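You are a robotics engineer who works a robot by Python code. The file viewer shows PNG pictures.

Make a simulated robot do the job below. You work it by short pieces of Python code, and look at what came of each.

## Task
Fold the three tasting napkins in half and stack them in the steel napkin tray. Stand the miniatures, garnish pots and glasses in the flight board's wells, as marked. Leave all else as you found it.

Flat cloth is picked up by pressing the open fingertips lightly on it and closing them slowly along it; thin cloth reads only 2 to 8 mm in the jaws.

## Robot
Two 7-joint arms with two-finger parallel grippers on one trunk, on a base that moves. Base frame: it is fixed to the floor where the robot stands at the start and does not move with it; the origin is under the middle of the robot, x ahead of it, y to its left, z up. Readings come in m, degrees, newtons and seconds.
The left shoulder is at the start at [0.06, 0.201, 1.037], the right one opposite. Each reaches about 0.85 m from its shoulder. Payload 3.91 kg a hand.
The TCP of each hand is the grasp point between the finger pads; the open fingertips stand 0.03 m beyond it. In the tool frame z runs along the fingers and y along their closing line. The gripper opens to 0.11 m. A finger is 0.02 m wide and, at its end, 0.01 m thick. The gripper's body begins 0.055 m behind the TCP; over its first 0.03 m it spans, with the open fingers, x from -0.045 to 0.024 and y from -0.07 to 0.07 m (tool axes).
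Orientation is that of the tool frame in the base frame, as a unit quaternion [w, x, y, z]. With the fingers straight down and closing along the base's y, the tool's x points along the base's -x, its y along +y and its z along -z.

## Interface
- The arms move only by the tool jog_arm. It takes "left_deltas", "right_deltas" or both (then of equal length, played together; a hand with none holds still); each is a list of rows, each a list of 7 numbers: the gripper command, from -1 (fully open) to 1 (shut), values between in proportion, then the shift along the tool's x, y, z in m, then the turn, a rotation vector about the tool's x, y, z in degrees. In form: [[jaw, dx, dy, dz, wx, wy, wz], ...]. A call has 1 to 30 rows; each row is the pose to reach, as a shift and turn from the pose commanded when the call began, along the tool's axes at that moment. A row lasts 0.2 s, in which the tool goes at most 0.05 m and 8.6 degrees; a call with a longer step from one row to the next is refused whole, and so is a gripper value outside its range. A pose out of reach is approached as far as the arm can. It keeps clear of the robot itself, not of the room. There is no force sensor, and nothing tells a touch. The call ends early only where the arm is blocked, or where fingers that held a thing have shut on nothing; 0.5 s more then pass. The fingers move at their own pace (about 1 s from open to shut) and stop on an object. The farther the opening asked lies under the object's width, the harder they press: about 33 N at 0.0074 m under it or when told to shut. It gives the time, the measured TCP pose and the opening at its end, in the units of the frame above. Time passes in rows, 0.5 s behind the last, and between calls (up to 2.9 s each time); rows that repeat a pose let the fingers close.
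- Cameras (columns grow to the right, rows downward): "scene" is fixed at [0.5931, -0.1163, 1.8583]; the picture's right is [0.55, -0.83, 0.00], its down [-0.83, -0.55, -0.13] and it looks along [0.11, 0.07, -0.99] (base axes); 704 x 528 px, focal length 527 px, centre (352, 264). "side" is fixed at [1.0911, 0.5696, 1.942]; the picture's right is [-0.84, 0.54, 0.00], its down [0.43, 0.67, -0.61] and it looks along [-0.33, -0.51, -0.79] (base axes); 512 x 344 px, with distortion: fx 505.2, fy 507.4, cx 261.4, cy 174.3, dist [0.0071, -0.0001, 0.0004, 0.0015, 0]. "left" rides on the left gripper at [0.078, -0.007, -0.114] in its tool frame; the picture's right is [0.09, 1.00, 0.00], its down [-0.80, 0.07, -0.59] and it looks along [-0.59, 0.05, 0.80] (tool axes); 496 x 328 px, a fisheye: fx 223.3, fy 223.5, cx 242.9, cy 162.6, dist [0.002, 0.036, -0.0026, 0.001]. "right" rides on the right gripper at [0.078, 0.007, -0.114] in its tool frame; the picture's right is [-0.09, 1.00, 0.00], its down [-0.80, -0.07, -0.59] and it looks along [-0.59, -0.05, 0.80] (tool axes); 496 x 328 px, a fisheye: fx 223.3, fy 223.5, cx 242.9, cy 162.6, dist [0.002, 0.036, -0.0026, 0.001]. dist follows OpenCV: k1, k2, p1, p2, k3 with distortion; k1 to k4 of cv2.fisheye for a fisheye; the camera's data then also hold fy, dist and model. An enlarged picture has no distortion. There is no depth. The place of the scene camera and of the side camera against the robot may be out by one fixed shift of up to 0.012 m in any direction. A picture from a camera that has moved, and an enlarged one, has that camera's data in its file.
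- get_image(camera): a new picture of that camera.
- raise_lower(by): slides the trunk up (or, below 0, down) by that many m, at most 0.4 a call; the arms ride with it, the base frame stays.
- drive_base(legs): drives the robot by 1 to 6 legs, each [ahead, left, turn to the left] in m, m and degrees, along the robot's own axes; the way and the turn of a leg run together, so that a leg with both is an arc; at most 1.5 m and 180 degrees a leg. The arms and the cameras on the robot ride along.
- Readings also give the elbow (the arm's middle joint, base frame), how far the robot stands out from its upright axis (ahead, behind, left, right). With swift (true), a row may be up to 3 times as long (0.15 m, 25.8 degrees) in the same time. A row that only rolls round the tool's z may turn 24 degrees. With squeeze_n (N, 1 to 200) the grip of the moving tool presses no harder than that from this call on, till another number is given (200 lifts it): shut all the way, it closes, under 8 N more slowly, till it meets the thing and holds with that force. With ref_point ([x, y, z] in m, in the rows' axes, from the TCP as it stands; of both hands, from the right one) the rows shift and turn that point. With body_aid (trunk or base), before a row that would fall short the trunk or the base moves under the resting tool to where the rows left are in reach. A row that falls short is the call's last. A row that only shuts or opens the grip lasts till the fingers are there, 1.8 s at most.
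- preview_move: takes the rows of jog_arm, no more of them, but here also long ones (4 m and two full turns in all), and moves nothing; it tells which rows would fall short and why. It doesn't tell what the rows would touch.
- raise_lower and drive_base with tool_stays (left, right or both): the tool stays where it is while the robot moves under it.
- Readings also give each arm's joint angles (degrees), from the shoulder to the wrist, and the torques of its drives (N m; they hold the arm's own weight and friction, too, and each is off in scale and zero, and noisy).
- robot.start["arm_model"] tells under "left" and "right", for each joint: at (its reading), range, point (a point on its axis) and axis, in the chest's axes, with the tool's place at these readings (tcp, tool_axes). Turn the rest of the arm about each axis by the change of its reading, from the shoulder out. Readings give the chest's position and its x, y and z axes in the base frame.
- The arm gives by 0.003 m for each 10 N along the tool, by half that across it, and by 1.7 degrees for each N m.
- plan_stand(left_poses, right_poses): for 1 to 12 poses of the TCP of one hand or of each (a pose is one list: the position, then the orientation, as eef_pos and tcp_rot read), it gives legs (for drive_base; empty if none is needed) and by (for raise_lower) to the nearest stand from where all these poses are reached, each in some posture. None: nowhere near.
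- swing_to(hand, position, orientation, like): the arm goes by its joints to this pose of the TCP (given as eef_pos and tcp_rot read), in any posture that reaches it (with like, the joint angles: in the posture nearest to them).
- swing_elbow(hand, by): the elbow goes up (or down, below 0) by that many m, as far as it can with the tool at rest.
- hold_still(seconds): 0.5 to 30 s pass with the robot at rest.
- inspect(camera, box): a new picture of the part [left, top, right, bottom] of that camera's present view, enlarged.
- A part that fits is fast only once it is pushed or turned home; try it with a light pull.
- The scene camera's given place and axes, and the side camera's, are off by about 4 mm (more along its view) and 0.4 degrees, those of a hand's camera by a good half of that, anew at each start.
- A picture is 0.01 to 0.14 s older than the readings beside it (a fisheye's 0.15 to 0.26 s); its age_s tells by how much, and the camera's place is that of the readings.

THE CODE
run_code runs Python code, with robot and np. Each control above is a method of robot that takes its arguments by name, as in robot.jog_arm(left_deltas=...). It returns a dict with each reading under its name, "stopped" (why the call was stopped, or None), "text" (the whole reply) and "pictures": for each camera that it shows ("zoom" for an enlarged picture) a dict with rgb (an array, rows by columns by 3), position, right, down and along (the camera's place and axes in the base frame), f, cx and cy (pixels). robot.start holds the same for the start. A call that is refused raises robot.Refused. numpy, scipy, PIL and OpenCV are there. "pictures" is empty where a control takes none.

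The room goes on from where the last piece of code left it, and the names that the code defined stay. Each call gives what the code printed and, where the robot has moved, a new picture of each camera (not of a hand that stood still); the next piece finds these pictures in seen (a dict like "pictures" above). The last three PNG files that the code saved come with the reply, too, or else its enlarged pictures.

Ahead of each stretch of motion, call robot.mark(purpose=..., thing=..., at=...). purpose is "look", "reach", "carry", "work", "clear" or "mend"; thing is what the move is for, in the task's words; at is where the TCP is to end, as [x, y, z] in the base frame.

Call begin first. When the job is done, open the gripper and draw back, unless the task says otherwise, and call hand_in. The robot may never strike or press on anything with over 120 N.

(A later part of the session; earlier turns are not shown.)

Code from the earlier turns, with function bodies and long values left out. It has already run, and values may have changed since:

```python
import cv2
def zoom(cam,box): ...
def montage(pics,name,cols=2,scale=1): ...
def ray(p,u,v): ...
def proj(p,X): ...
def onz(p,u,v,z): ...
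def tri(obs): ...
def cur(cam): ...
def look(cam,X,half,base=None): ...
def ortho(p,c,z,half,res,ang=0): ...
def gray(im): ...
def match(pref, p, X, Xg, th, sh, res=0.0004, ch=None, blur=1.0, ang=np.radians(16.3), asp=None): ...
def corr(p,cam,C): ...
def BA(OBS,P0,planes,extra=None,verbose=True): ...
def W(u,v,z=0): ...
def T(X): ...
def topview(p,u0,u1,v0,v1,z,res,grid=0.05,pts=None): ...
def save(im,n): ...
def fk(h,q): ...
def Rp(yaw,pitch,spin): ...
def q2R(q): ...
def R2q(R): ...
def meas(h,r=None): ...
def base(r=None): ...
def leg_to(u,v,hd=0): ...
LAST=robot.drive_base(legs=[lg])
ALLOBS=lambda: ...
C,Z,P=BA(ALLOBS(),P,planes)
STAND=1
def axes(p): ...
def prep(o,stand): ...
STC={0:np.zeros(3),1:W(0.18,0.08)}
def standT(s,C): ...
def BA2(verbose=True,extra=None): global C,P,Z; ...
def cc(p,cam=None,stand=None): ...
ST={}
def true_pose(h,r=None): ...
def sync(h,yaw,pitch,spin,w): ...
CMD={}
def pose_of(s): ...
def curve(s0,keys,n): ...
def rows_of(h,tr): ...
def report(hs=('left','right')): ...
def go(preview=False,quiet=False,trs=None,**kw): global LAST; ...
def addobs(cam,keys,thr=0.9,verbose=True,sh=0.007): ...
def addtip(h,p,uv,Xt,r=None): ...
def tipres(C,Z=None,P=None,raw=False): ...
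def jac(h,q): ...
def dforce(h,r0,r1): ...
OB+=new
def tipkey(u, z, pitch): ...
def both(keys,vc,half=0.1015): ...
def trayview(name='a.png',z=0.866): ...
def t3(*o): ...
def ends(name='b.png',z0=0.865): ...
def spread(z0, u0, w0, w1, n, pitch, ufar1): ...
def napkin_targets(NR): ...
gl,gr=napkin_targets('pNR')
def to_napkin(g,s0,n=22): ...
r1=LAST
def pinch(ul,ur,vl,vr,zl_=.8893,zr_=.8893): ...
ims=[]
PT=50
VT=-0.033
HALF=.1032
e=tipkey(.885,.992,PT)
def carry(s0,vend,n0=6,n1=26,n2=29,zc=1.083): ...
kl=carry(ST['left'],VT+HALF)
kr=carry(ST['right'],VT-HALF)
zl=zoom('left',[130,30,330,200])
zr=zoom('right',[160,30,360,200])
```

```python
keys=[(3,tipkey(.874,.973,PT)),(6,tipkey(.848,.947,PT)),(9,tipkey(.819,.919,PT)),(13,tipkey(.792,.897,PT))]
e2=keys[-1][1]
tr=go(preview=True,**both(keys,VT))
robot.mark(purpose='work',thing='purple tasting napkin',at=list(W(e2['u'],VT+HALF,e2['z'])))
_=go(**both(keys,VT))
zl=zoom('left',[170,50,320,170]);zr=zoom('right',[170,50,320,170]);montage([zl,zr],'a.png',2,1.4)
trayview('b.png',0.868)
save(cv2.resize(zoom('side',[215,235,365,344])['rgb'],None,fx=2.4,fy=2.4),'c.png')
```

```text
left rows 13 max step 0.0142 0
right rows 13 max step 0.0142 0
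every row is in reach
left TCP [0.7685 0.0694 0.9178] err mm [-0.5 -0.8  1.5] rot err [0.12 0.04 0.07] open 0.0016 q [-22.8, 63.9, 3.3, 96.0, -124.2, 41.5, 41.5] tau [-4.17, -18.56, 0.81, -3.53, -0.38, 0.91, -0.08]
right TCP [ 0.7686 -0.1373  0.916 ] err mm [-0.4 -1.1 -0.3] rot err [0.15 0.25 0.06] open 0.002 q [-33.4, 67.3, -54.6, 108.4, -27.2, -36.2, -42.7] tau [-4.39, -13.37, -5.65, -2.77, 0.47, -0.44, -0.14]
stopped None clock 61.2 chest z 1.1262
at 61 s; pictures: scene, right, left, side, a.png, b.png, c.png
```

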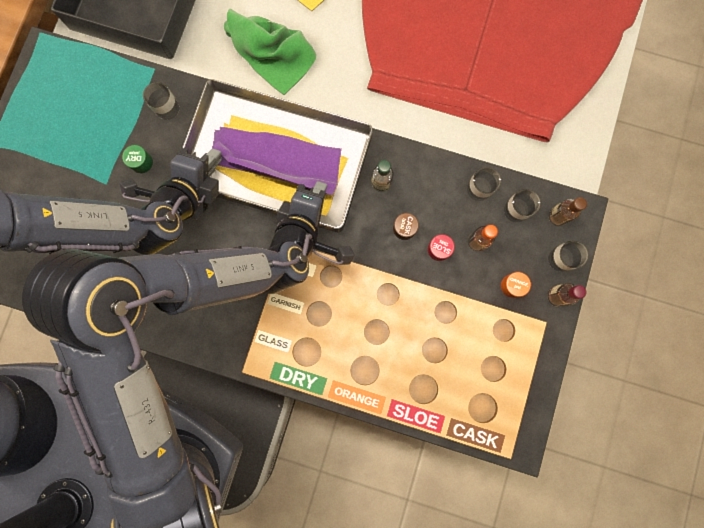

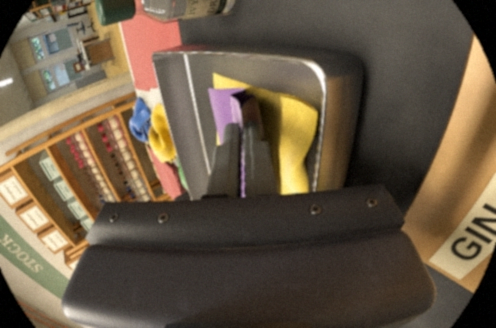

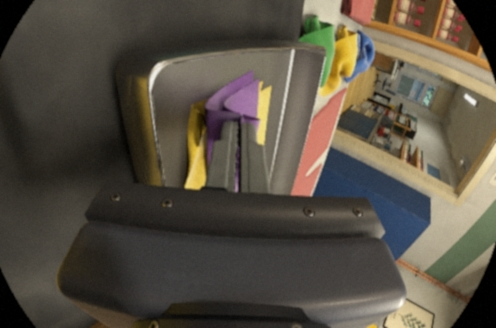

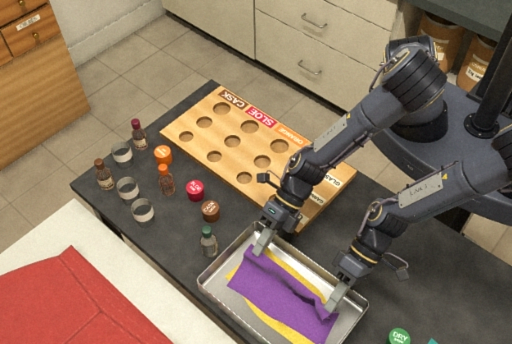

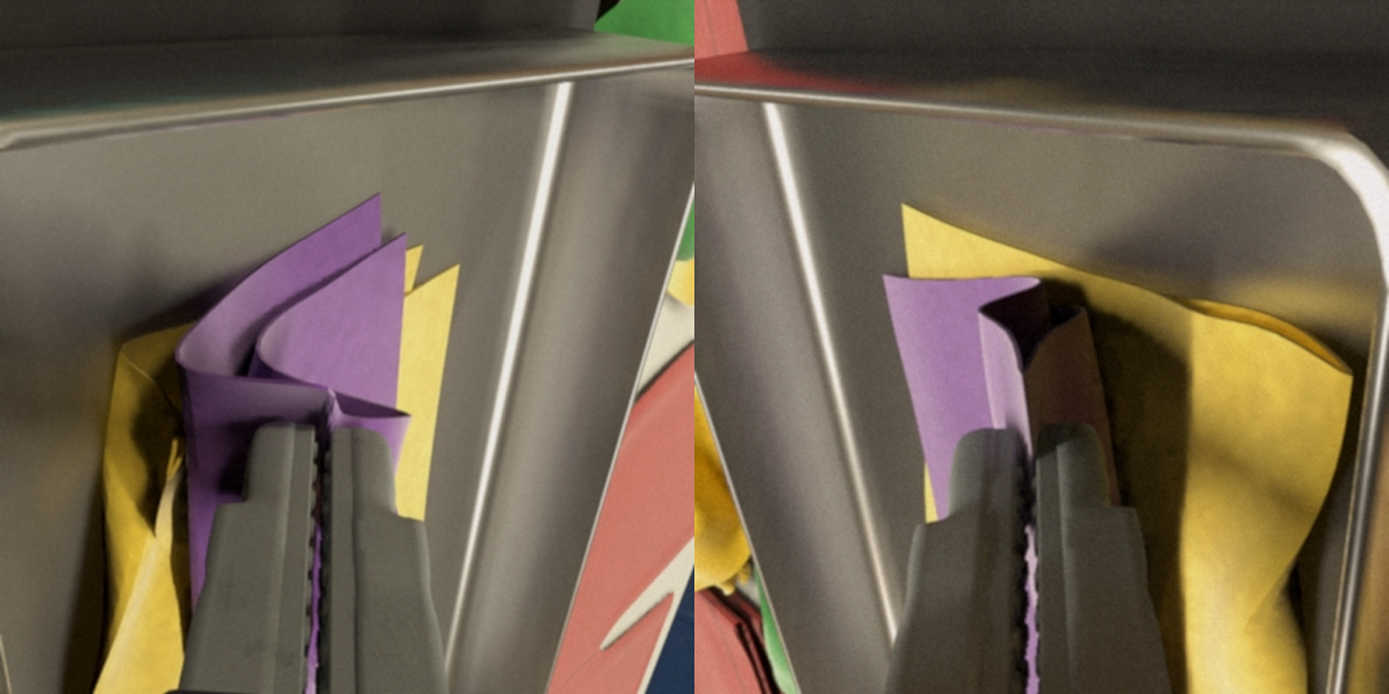

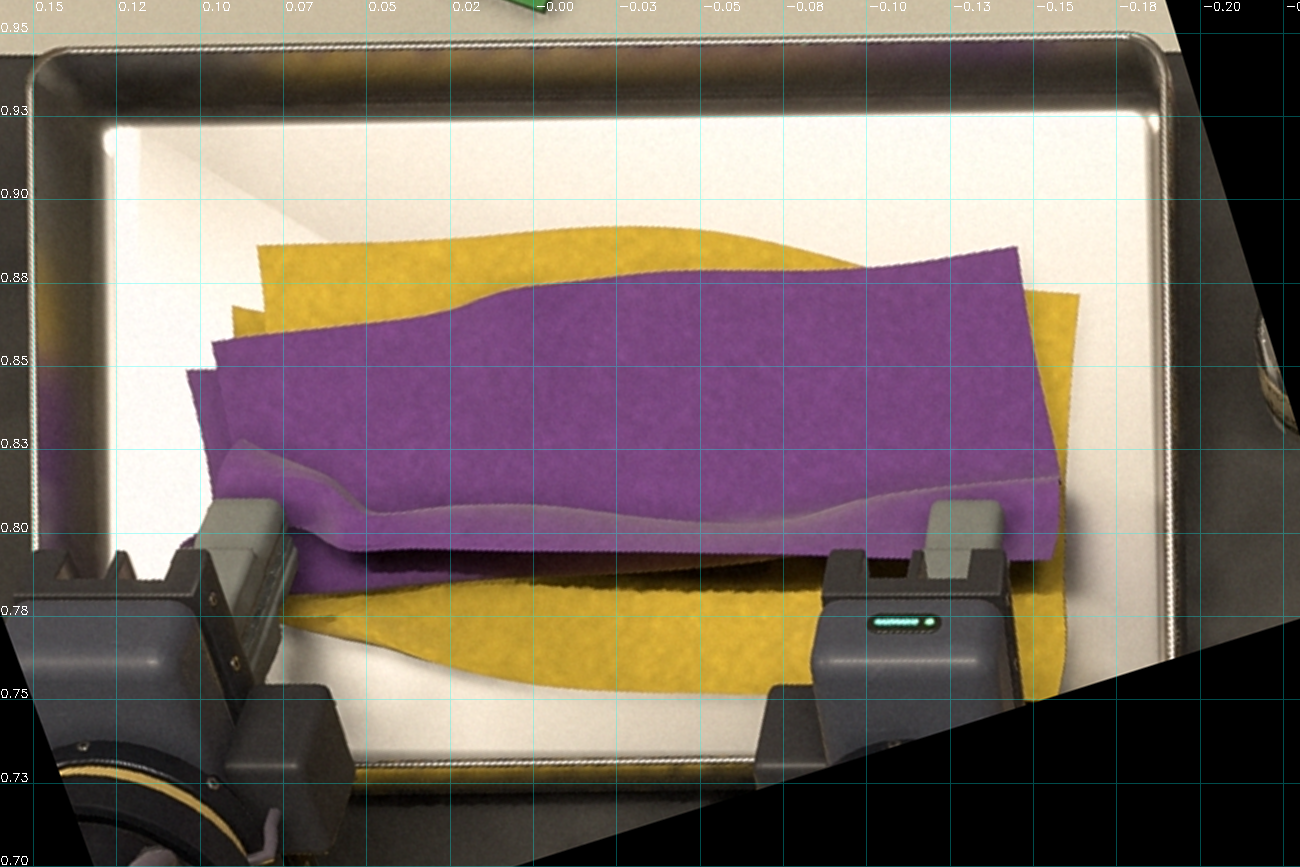

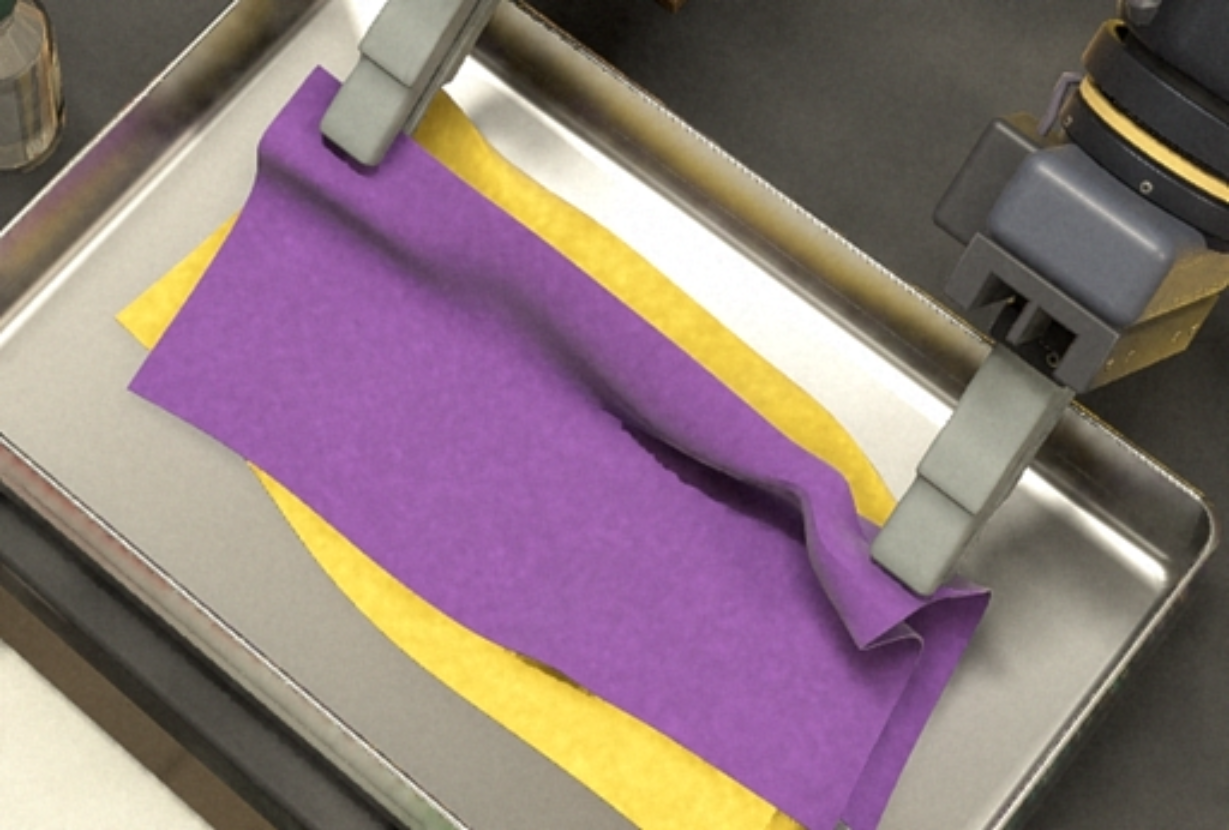

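```python
e3=tipkey(.762,.932,PT)
robot.mark(purpose='clear',thing='purple tasting napkin',at=list(W(e3['u'],VT+HALF,e3['z'])))
s0=ST['left']
keys=[(1,dict(w=.014)),(2,dict(u=s0['u'],z=s0['z'],w=.014)),(7,{**e3,'w':.014})]
_=go(**both(keys,VT))
zl=zoom('left',[170,50,320,170]);zr=zoom('right',[170,50,320,170]);zl['cam']='left';zr['cam']='right';montage([zl,zr],'a.png',2,1.4)
trayview('b.png',0.868)
zd=zoom('side',[215,235,365,344]);zd['cam']='side';save(cv2.resize(zd['rgb'],None,fx=2.4,fy=2.4),'c.png')
```

```text
left TCP [0.7391 0.0712 0.9521] err mm [0.1 1.  0.8] rot err [ 0.14 -0.33 -0.07] open 0.0136 q [-25.2, 57.5, 4.3, 103.2, -121.5, 43.8, 41.3] tau [-4.69, -17.7, 1.75, -3.53, -0.72, 0.56, -0.02]
right TCP [ 0.7392 -0.1365  0.9513] err mm [ 0.2 -0.3  0. ] rot err [0.09 0.33 0.03] open 0.014 q [-38.8, 61.3, -58.2, 115.7, -30.4, -36.4, -42.1] tau [-5.31, -12.07, -4.56, -3.38, 0.24, -0.65, -0.11]
stopped None clock 64.2 chest z 1.1257
at 64 s; pictures: scene, right, left, side, a.png, b.png, c.png
```

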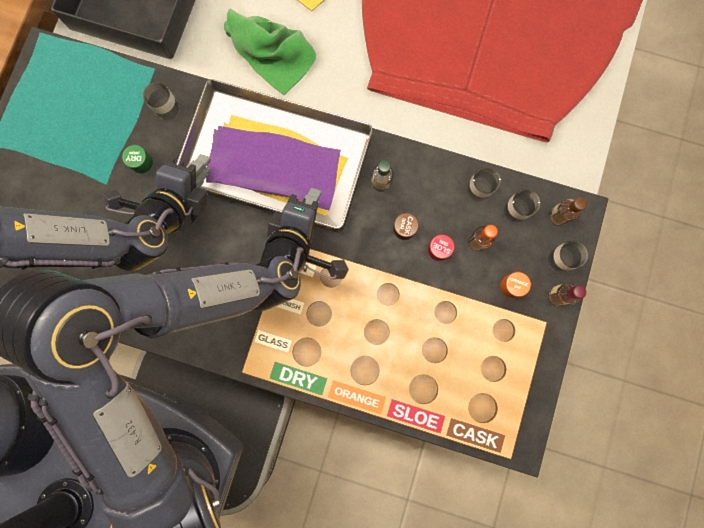

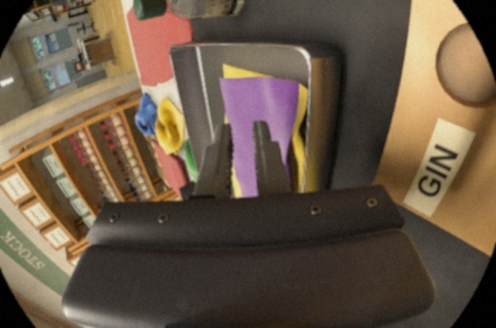

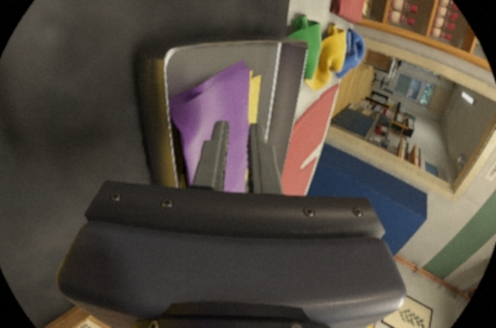

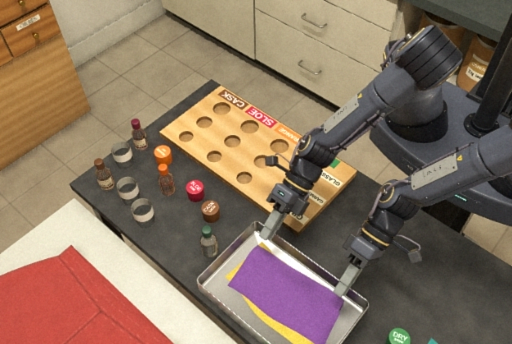

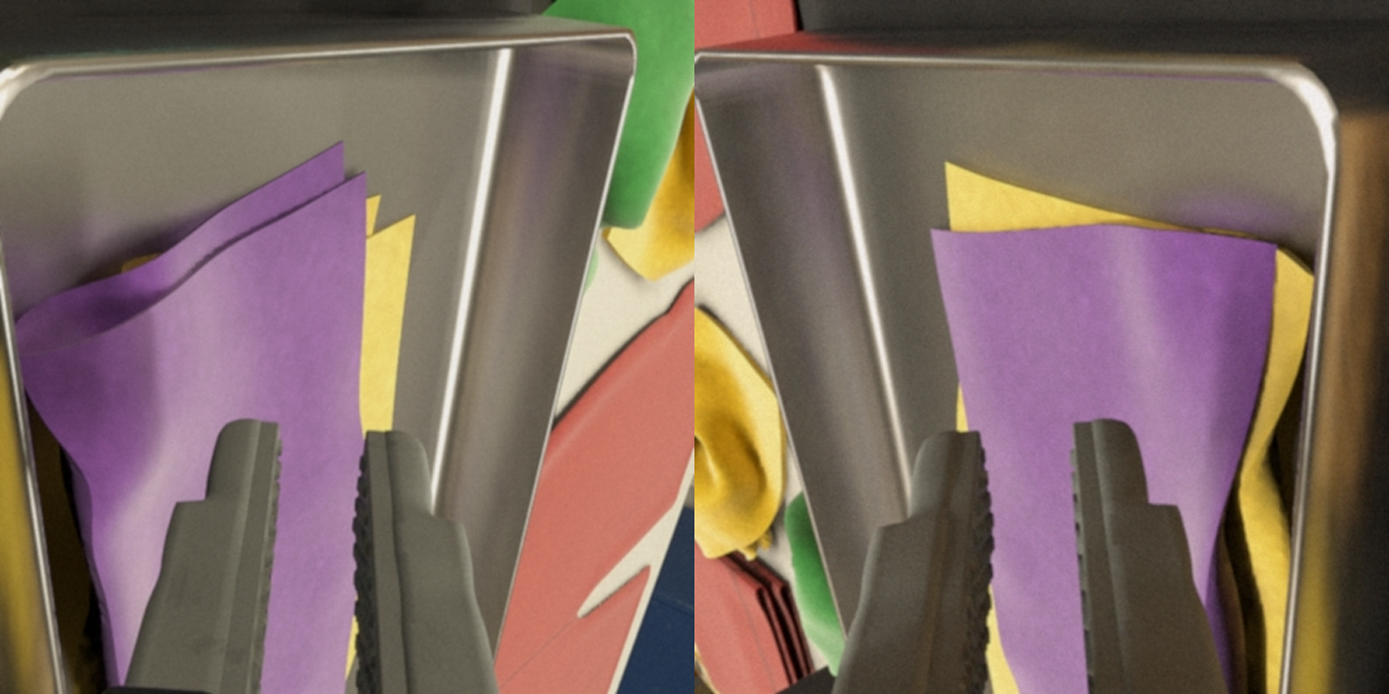

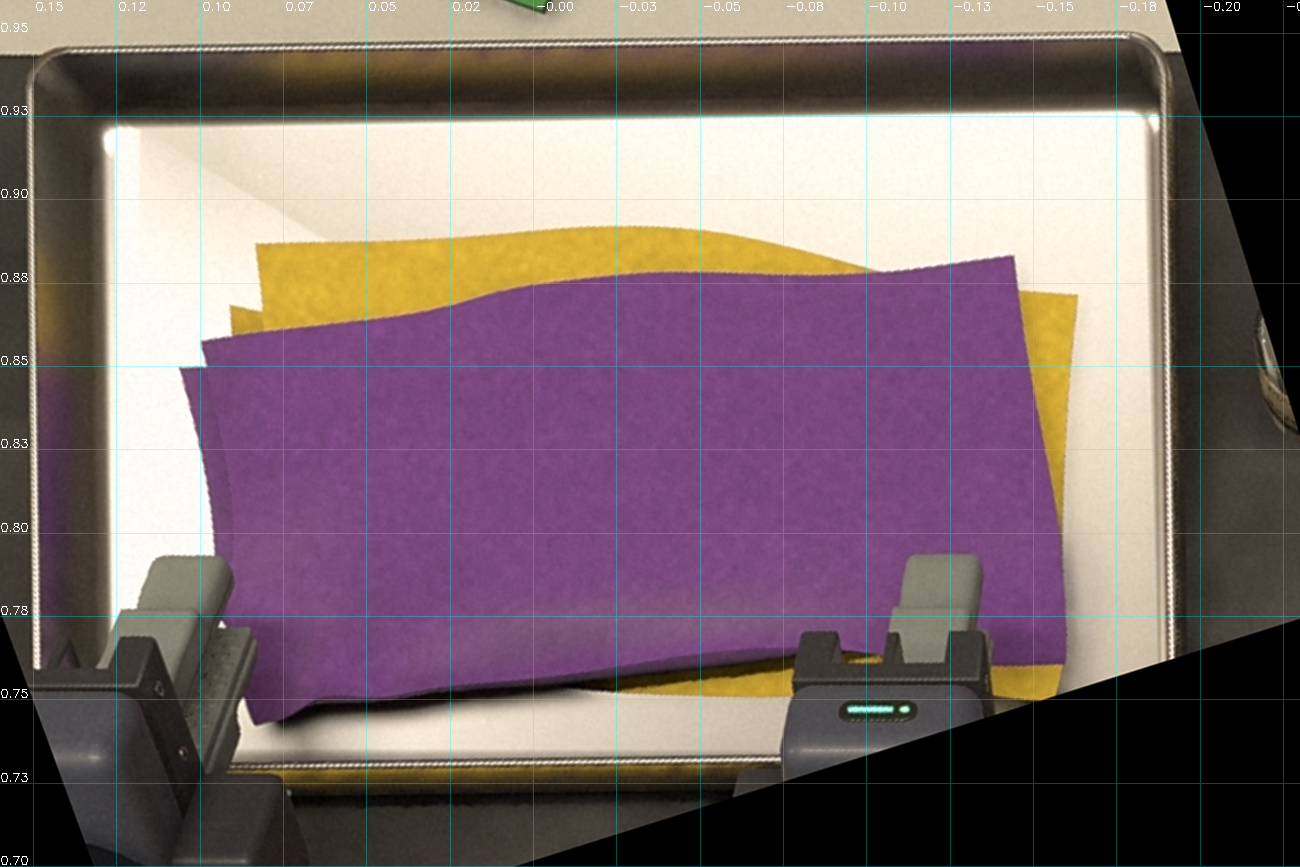

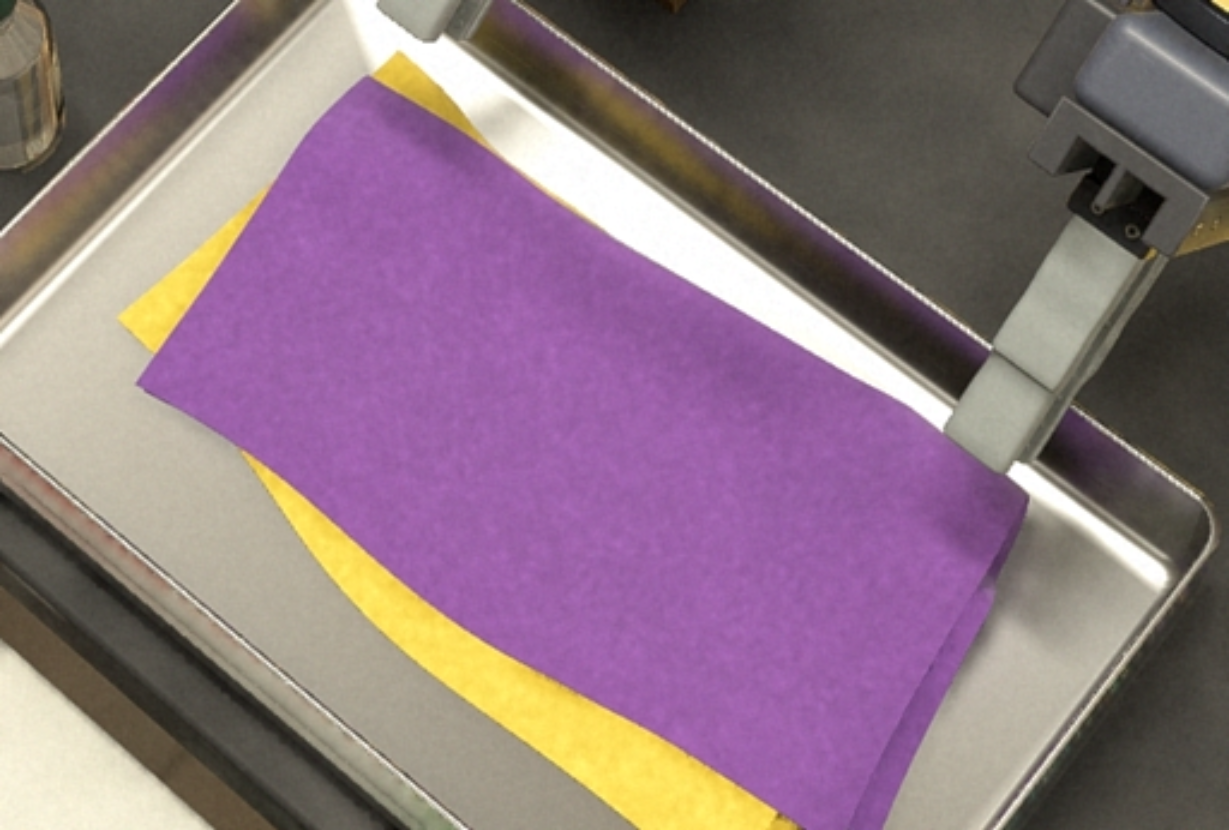

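```python
gl,gr=napkin_targets('tNR');print(gl,gr)
DV=0.15
kl=[(7,dict(z=.99)),(13,dict(u=gl[0]-.005,v=gl[1]-DV,pitch=3,w=.046,z=.985))]
kr=[(7,dict(z=.99)),(13,dict(u=gr[0]-.005,v=gr[1]-DV,pitch=3,w=.046,z=.985))]
tr=go(preview=True,left=kl,right=kr)
robot.mark(purpose='reach',thing='teal tasting napkin',at=list(W(gl[0],gl[1],.891)))
_=go(left=kl,right=kr)
def drive(u,v,hd=0,**kw):
    global LAST,STAND
    old={h:(meas(h),CMD[h]) for h in('left','right')};oldT={h:true_pose(h) for h in old}
    Rs,t=standT(STAND,C)
    LAST=robot.drive_base(legs=[leg_to(u,v,hd)],**kw)
    if LAST['stopped']: print(LAST['text'])
    prev=STAND;STAND=max(STC)+1;STC[STAND]=W(u,v)
    a=C.get(('st',prev),np.zeros(3));C['st',STAND]=np.array(a)
    print('base',base())
def resync(h):
    s=ST[h];sync(h,s['yaw'],s['pitch'],s['spin'],s['w'])
if not LAST['stopped']:
    drive(0.18,0.08+DV)
    for h in('left','right'): resync(h)
    report()
```

```text
(np.float64(0.8142907802868996), np.float64(0.4879697962631599)) (np.float64(0.8097907802868997), np.float64(0.2849697962631599))
left rows 13 max step 0.032 5.41
right rows 13 max step 0.0322 5.41
every row is in reach
left TCP [0.8078 0.3394 0.9857] err mm [-1.5  1.4  0.7] rot err [-0.32 -0.39  0.05] open 0.0466 q [13.4, 54.1, 21.4, 60.8, -40.3, 68.3, -75.5] tau [-6.26, -20.99, 3.22, -4.82, -0.09, -0.03, -0.06]
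right TCP [0.8049 0.1354 0.9845] err mm [ 0.1  0.5 -0.5] rot err [-0.24  0.09 -0.11] open 0.047 q [-23.7, 73.8, 5.2, 39.0, -25.5, 75.0, -56.8] tau [-6.59, -19.21, -0.13, -6.68, -0.21, -0.03, -0.14]
stopped None clock 68.7 chest z 1.1257
base (array([0.1804, 0.2393]), np.float64(0.25887304398028554))
left TCP [0.8093 0.4995 0.9856] err mm [0. 0. 0.] rot err [0. 0. 0.] open 0.0466 q [13.4, 54.2, 21.4, 60.7, -40.3, 68.4, -75.6] tau [-6.39, -20.86, 3.37, -4.82, -0.01, -0.08, -0.04]
right TCP [0.8075 0.2955 0.9848] err mm [0. 0. 0.] rot err [0. 0. 0.] open 0.047 q [-23.5, 73.9, 5.4, 38.7, -25.4, 75.2, -57.0] tau [-6.73, -19.44, -0.24, -6.66, -0.26, -0.04, -0.09]
stopped None clock 70.4 chest z 1.1257
at 70 s; pictures: scene, right, left, side
```

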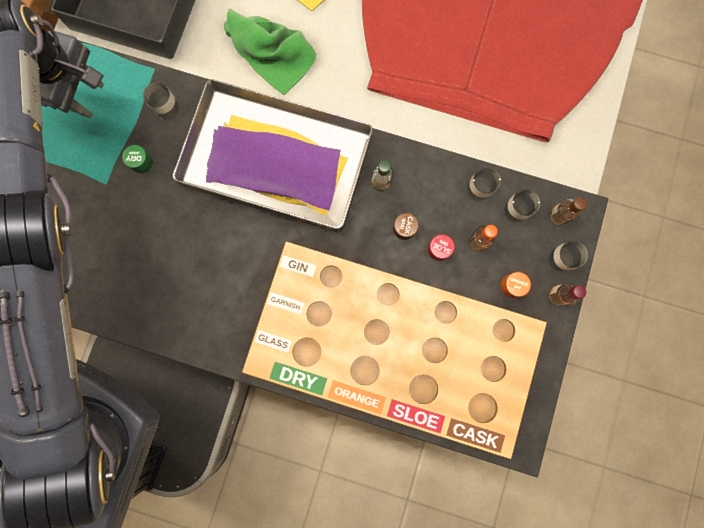

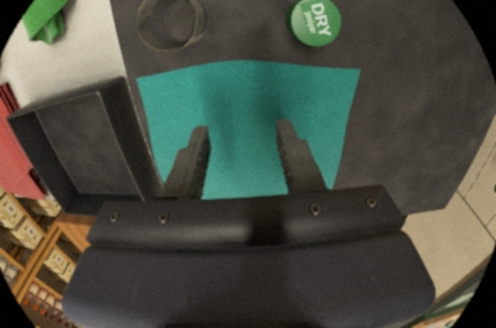

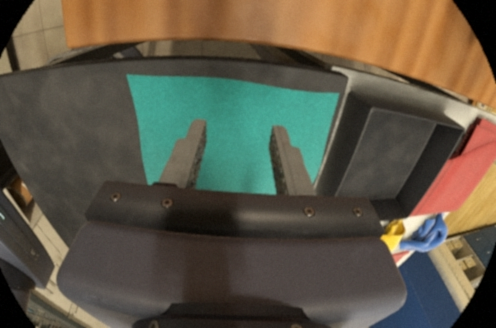

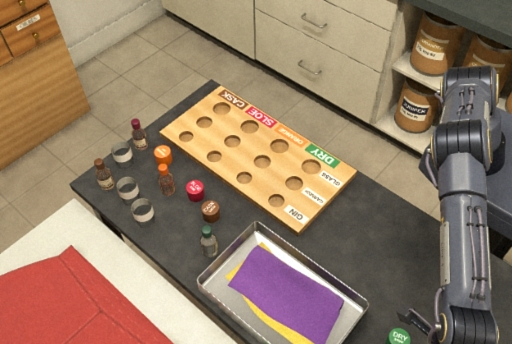

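```python
ims=[]
for h in('left','right'):
    z=zoom(h,[100,40,390,200]);z['cam']=h
    ims.append(topview(cc(z),0.66,0.96,*( (0.43,0.55) if h=='left' else (0.22,0.34)),0.8615,0.0003,grid=0.01))
montage(ims,'b.png',2)
trayview('a.png',0.868)
save(cv2.resize(zoom('side',[215,255,345,344])['rgb'],None,fx=2.4,fy=2.4),'c.png')
new=addobs('right',['tNR'],sh=0.012)
```

```text
right tNR [-0.2  0.9  0. ] 0.99 0.27
at 70 s; pictures: b.png, a.png, c.png
```

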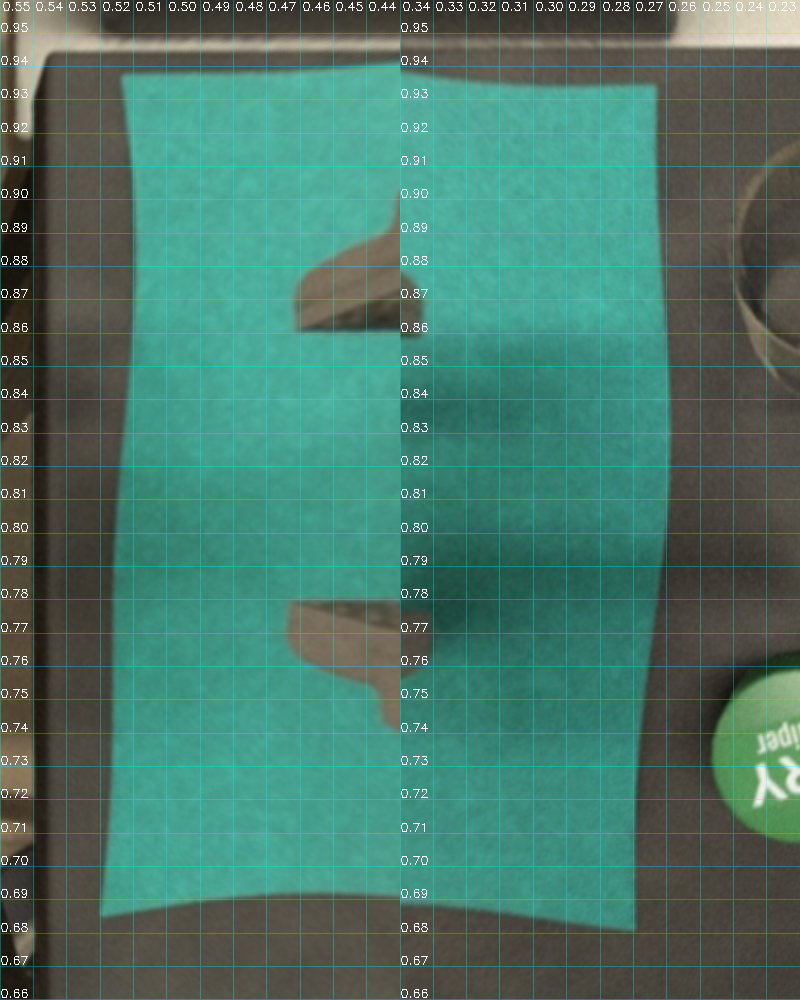

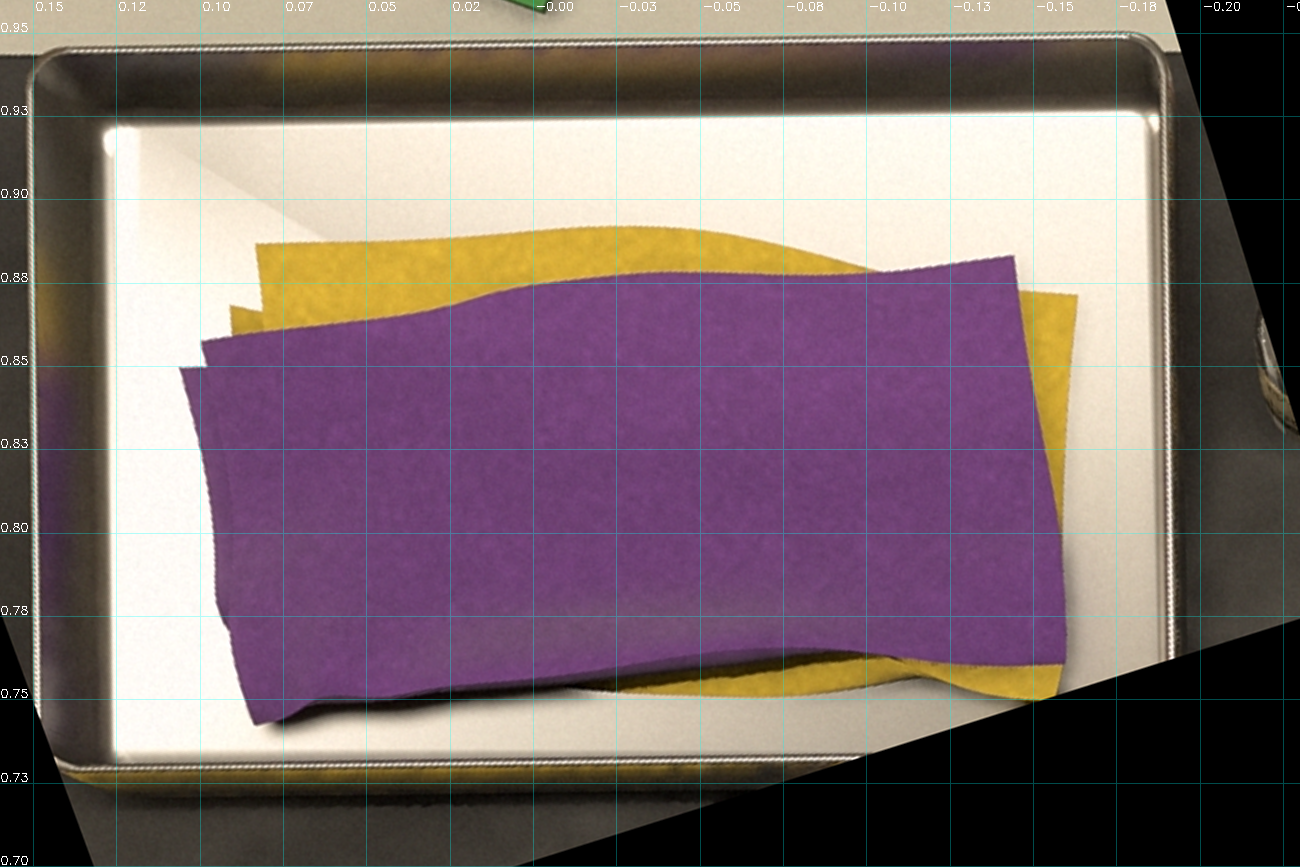

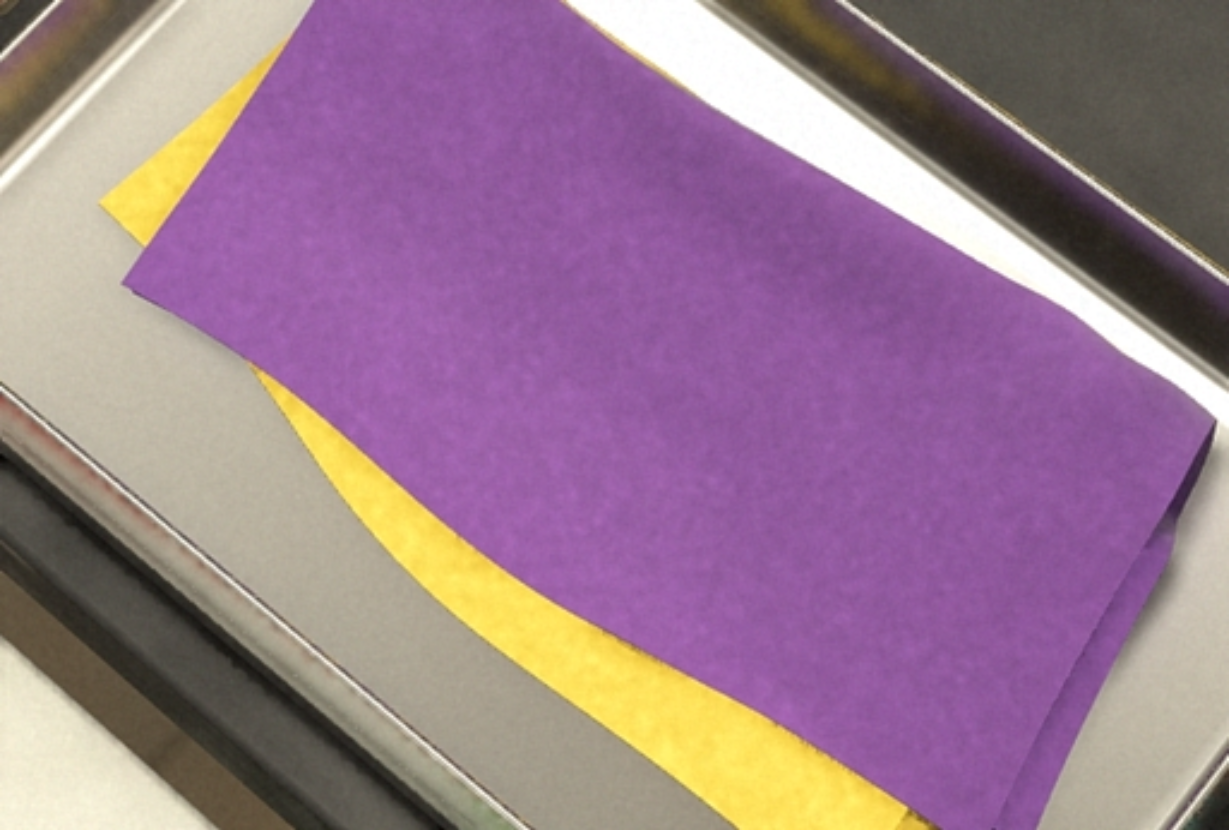

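```python
r1=LAST
def pk(u,v,z): return [(5,dict(u=u,v=v,pitch=0)),(6,dict(z=.899)),(9,dict(z=z)),(10,dict(w=.046)),(19,dict(w=0)),(20,dict(w=0))]
kl=pk(.8145,.4885,.8886);kr=pk(.8087,.285,.8893)
tr=go(preview=True,left=kl,right=kr)
robot.mark(purpose='reach',thing='teal tasting napkin',at=list(W(.8145,.4885,.891)))
_=go(left=kl,right=kr)
ims=[]
for h in('left','right'):
    z=zoom(h,[70,40,420,200]);z['cam']=h
    ims.append(topview(cc(z),0.66,0.96,*( (0.43,0.55) if h=='left' else (0.22,0.34)),0.8615,0.0003,grid=0.01))
montage(ims,'b.png',2)
zl=zoom('left',[200,85,280,165]);zr=zoom('right',[200,85,280,165]);montage([zl,zr],'a.png',2,1.4)
```

```text
left rows 20 max step 0.0203 0.89
right rows 20 max step 0.0201 0.89
every row is in reach
left TCP [0.8152 0.4877 0.8904] err mm [ 0.7 -0.8  1.8] rot err [-0.02 -0.16  0.22] open 0.002 q [13.3, 65.6, 18.4, 55.9, -41.7, 64.0, -75.5] tau [-5.5, -19.43, 1.94, -3.02, -0.04, 0.31, -0.03]
right TCP [0.8091 0.2841 0.8915] err mm [ 0.4 -0.9  2.2] rot err [ 0.02 -0.41 -0.19] open 0.002 q [-19.8, 82.4, 4.8, 37.4, -25.3, 69.2, -58.1] tau [-5.8, -17.93, -0.81, -4.6, -0.34, 0.22, -0.08]
stopped None clock 76.1 chest z 1.1258
at 76 s; pictures: scene, right, left, side, b.png, a.png
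```

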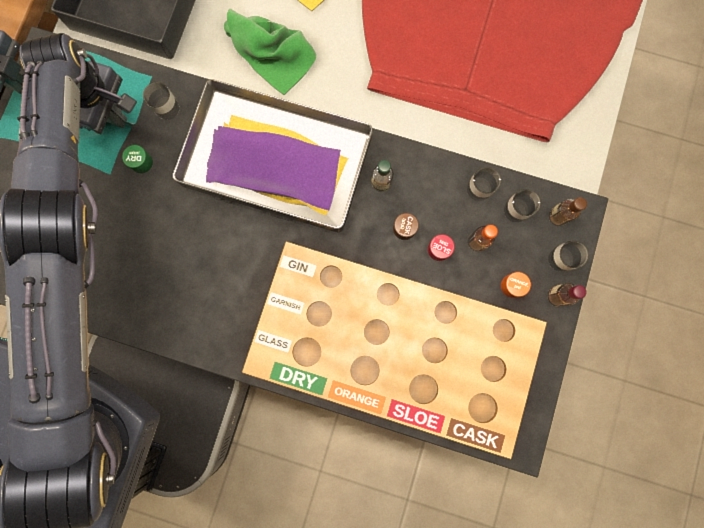

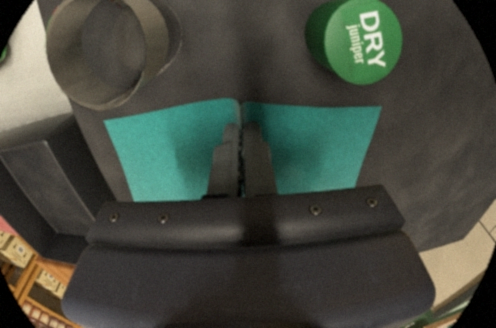

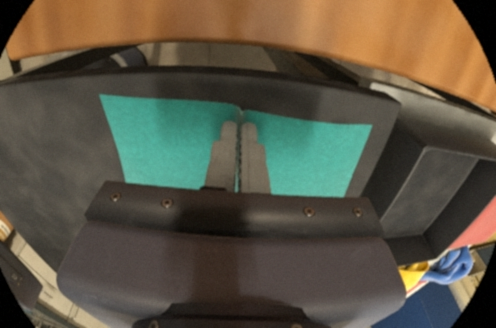

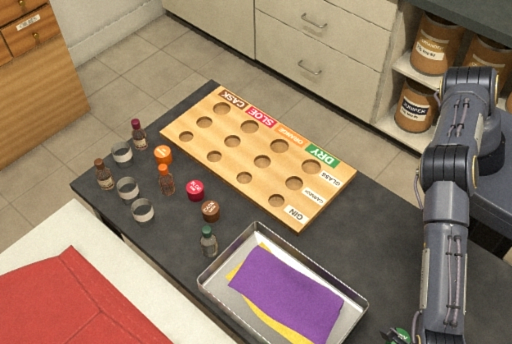

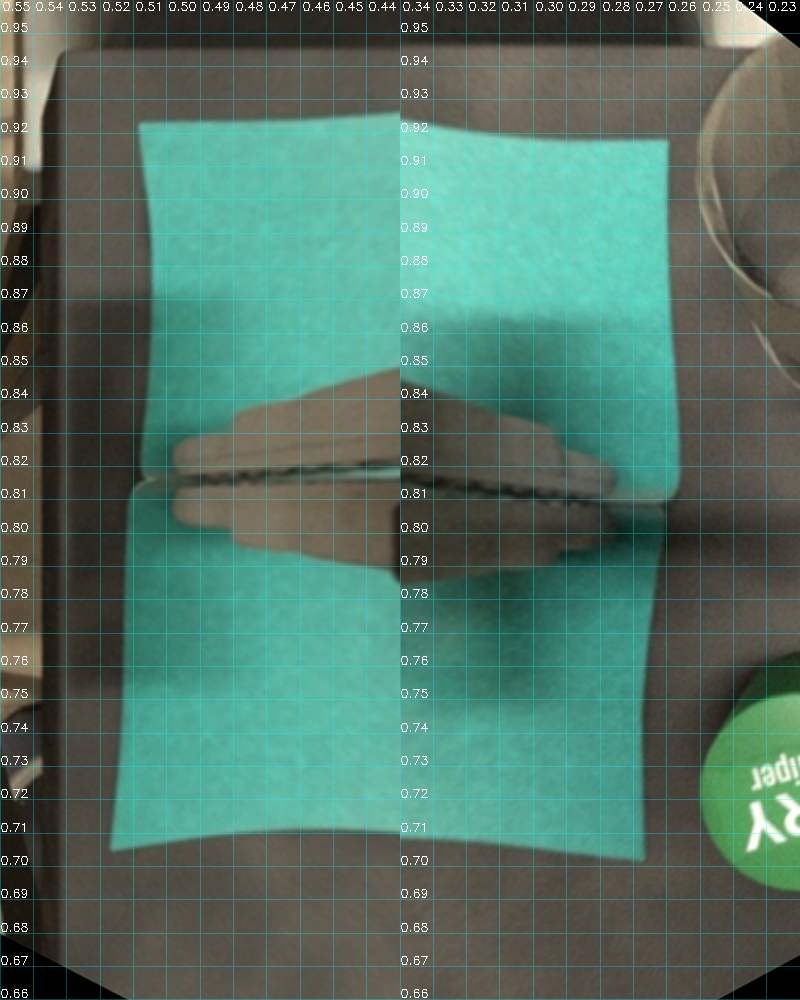

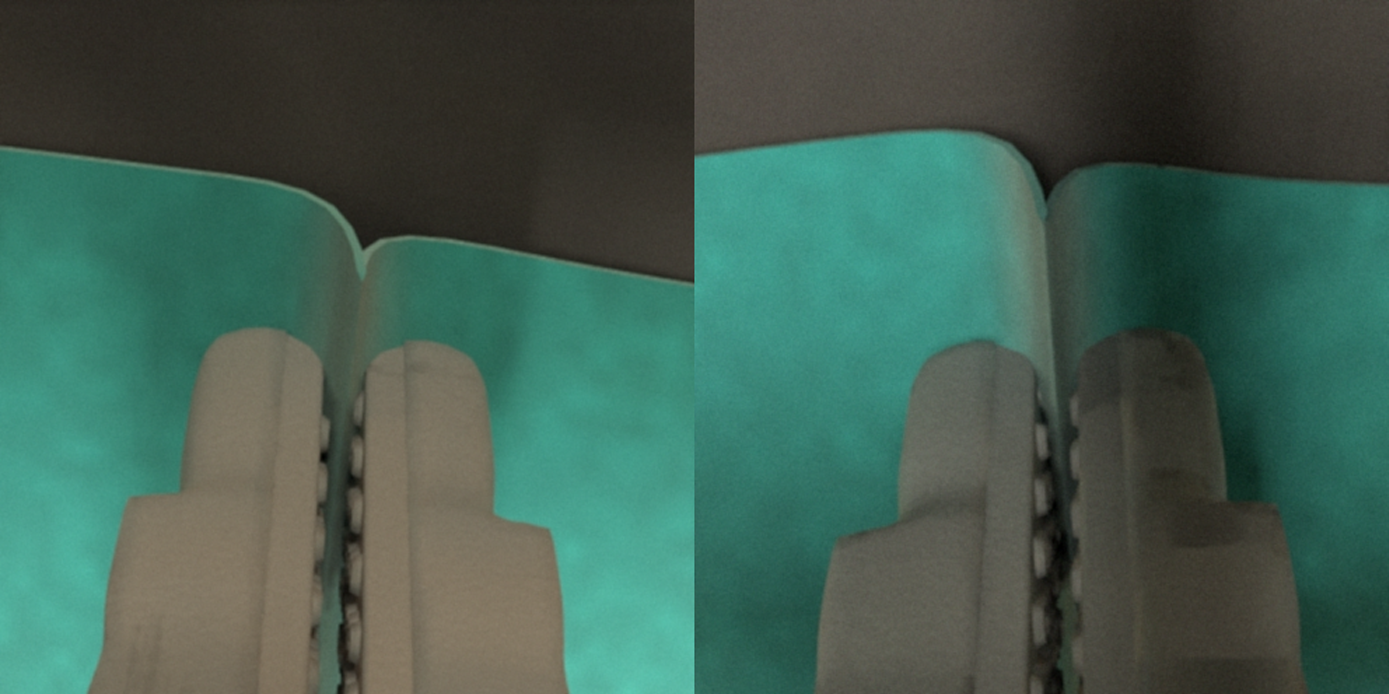

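```python
ec=tipkey(.875,1.075,PT)
vm=(.4885+.285)/2
kl=[(2,dict(pitch=0)),(4,dict(u=.8145-.004,v=.4885)),(13,dict(z=ec['z'])),(17,dict(u=ec['u'],v=vm+HALF,pitch=PT))]
kr=[(2,dict(pitch=0)),(4,dict(u=.8087-.004,v=.285)),(13,dict(z=ec['z'])),(17,dict(u=ec['u'],v=vm-HALF,pitch=PT))]
tr=go(preview=True,left=kl,right=kr)
robot.mark(purpose='carry',thing='teal tasting napkin',at=list(W(e['u'],VT+HALF,e['z'])))
_=go(left=kl,right=kr)
save(cv2.resize(zoom('right',[160,30,360,200])['rgb'],None,fx=1.4,fy=1.4),'a.png')
```

```text
left rows 17 max step 0.0239 4.99
right rows 17 max step 0.0238 4.99
every row is in reach
left TCP [0.8519 0.4886 1.0949] err mm [-0.2 -1.3  0.6] rot err [-0.01  0.13  0.19] open 0.002 q [3.6, 34.2, 3.9, 88.5, -69.8, 14.7, -38.5] tau [-3.94, -17.52, 1.16, -6.21, -0.4, -0.07, -0.07]
right TCP [0.852  0.283  1.0938] err mm [ 0.  -0.6 -0.5] rot err [ 0.11 -0.03  0.25] open 0.002 q [-42.4, 55.8, -21.8, 73.0, -53.3, 26.3, -20.6] tau [-4.67, -16.82, -2.98, -6.72, -0.68, 0.08, -0.11]
stopped None clock 79.9 chest z 1.1258
at 80 s; pictures: scene, right, left, side, a.png
```

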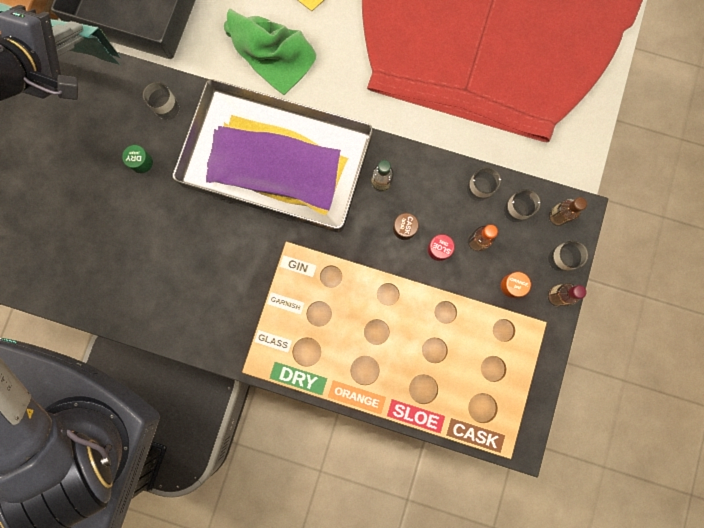

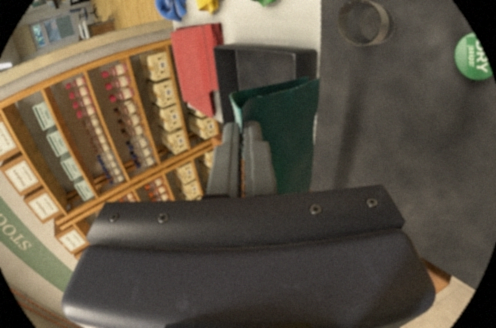

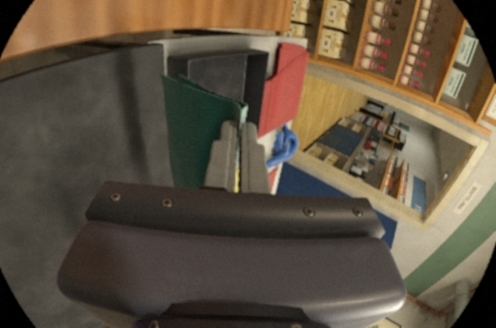

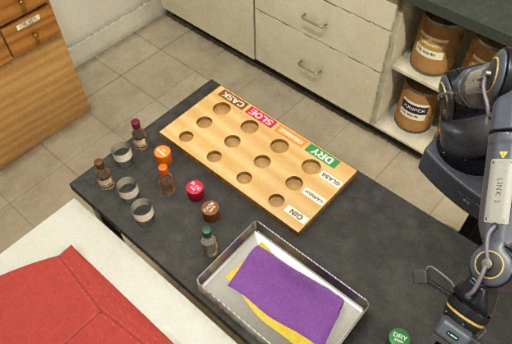

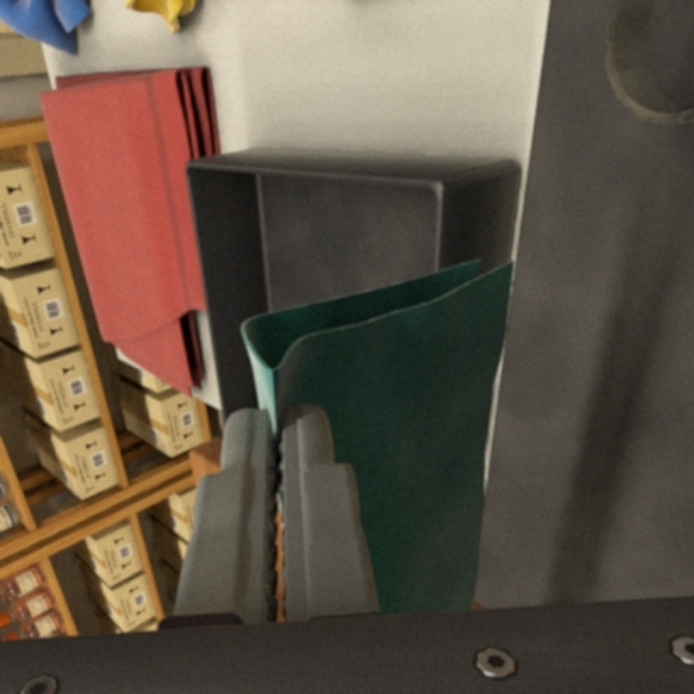

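```python
OB+=new
drive(0.178,-0.185)
for h in('left','right'): resync(h)
report()
print(LAST['chest position'],T(np.array(LAST['chest position'])))
```

```text
base (array([ 0.1767, -0.1886]), np.float64(-0.24112695601971446))
left TCP [0.8508 0.0543 1.0944] err mm [0. 0. 0.] rot err [0. 0. 0.] open 0.002 q [3.5, 34.3, 3.8, 88.4, -69.8, 14.8, -38.4] tau [-4.19, -17.12, 1.03, -6.22, -0.45, -0.08, -0.02]
right TCP [ 0.8487 -0.1513  1.0941] err mm [0. 0. 0.] rot err [0. 0. 0.] open 0.002 q [-42.5, 55.7, -21.9, 73.1, -53.3, 26.3, -20.5] tau [-4.24, -16.78, -2.84, -6.85, -0.64, 0.06, -0.13]
stopped None clock 83.3 chest z 1.1258
[0.2266, -0.1328, 1.1258] [ 0.1814 -0.1899  1.1258]
at 83 s; pictures: scene, right, left, side
```

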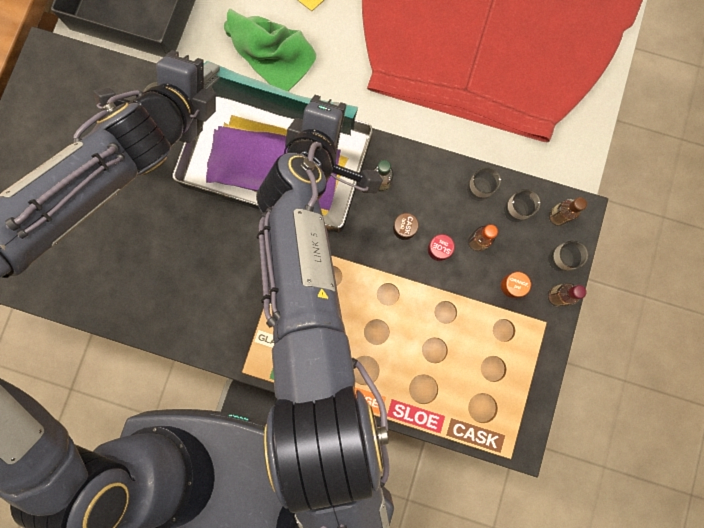

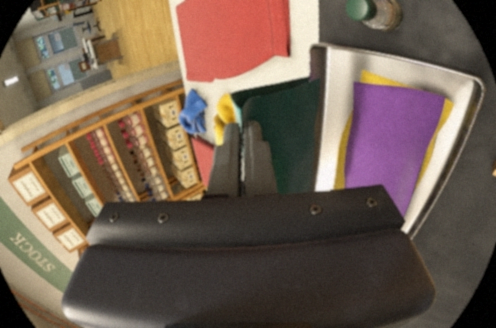

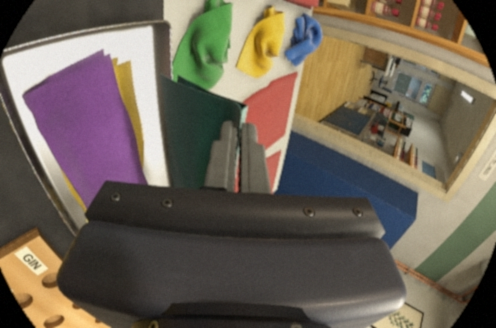

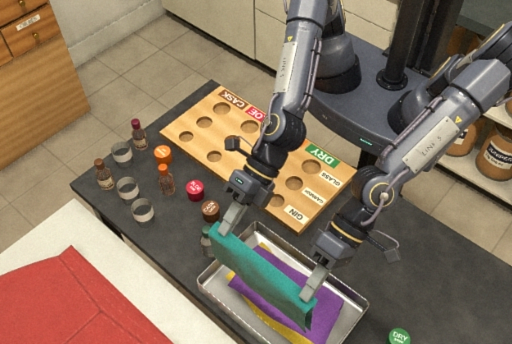

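```python
for k,(u,v) in {'yhL':(.8865,.083),'yhR':(.8715,-.163)}.items():
    pass
ims=[]
for h,b in(('left',[10,20,200,210]),('right',[300,30,490,220])):
    z=zoom(h,b);z['cam']=h
    ims.append(topview(cc(z),0.71,0.95,*( (0.0,0.15) if h=='left' else (-0.21,-0.06)),0.866,0.0003,grid=0.01))
montage(ims,'a.png',2)
new=addobs('left',['GIN'],sh=0.015)
```

```text
left GIN [-3.7 -1.3  0. ] 0.96 0.41
at 83 s; pictures: a.png
```

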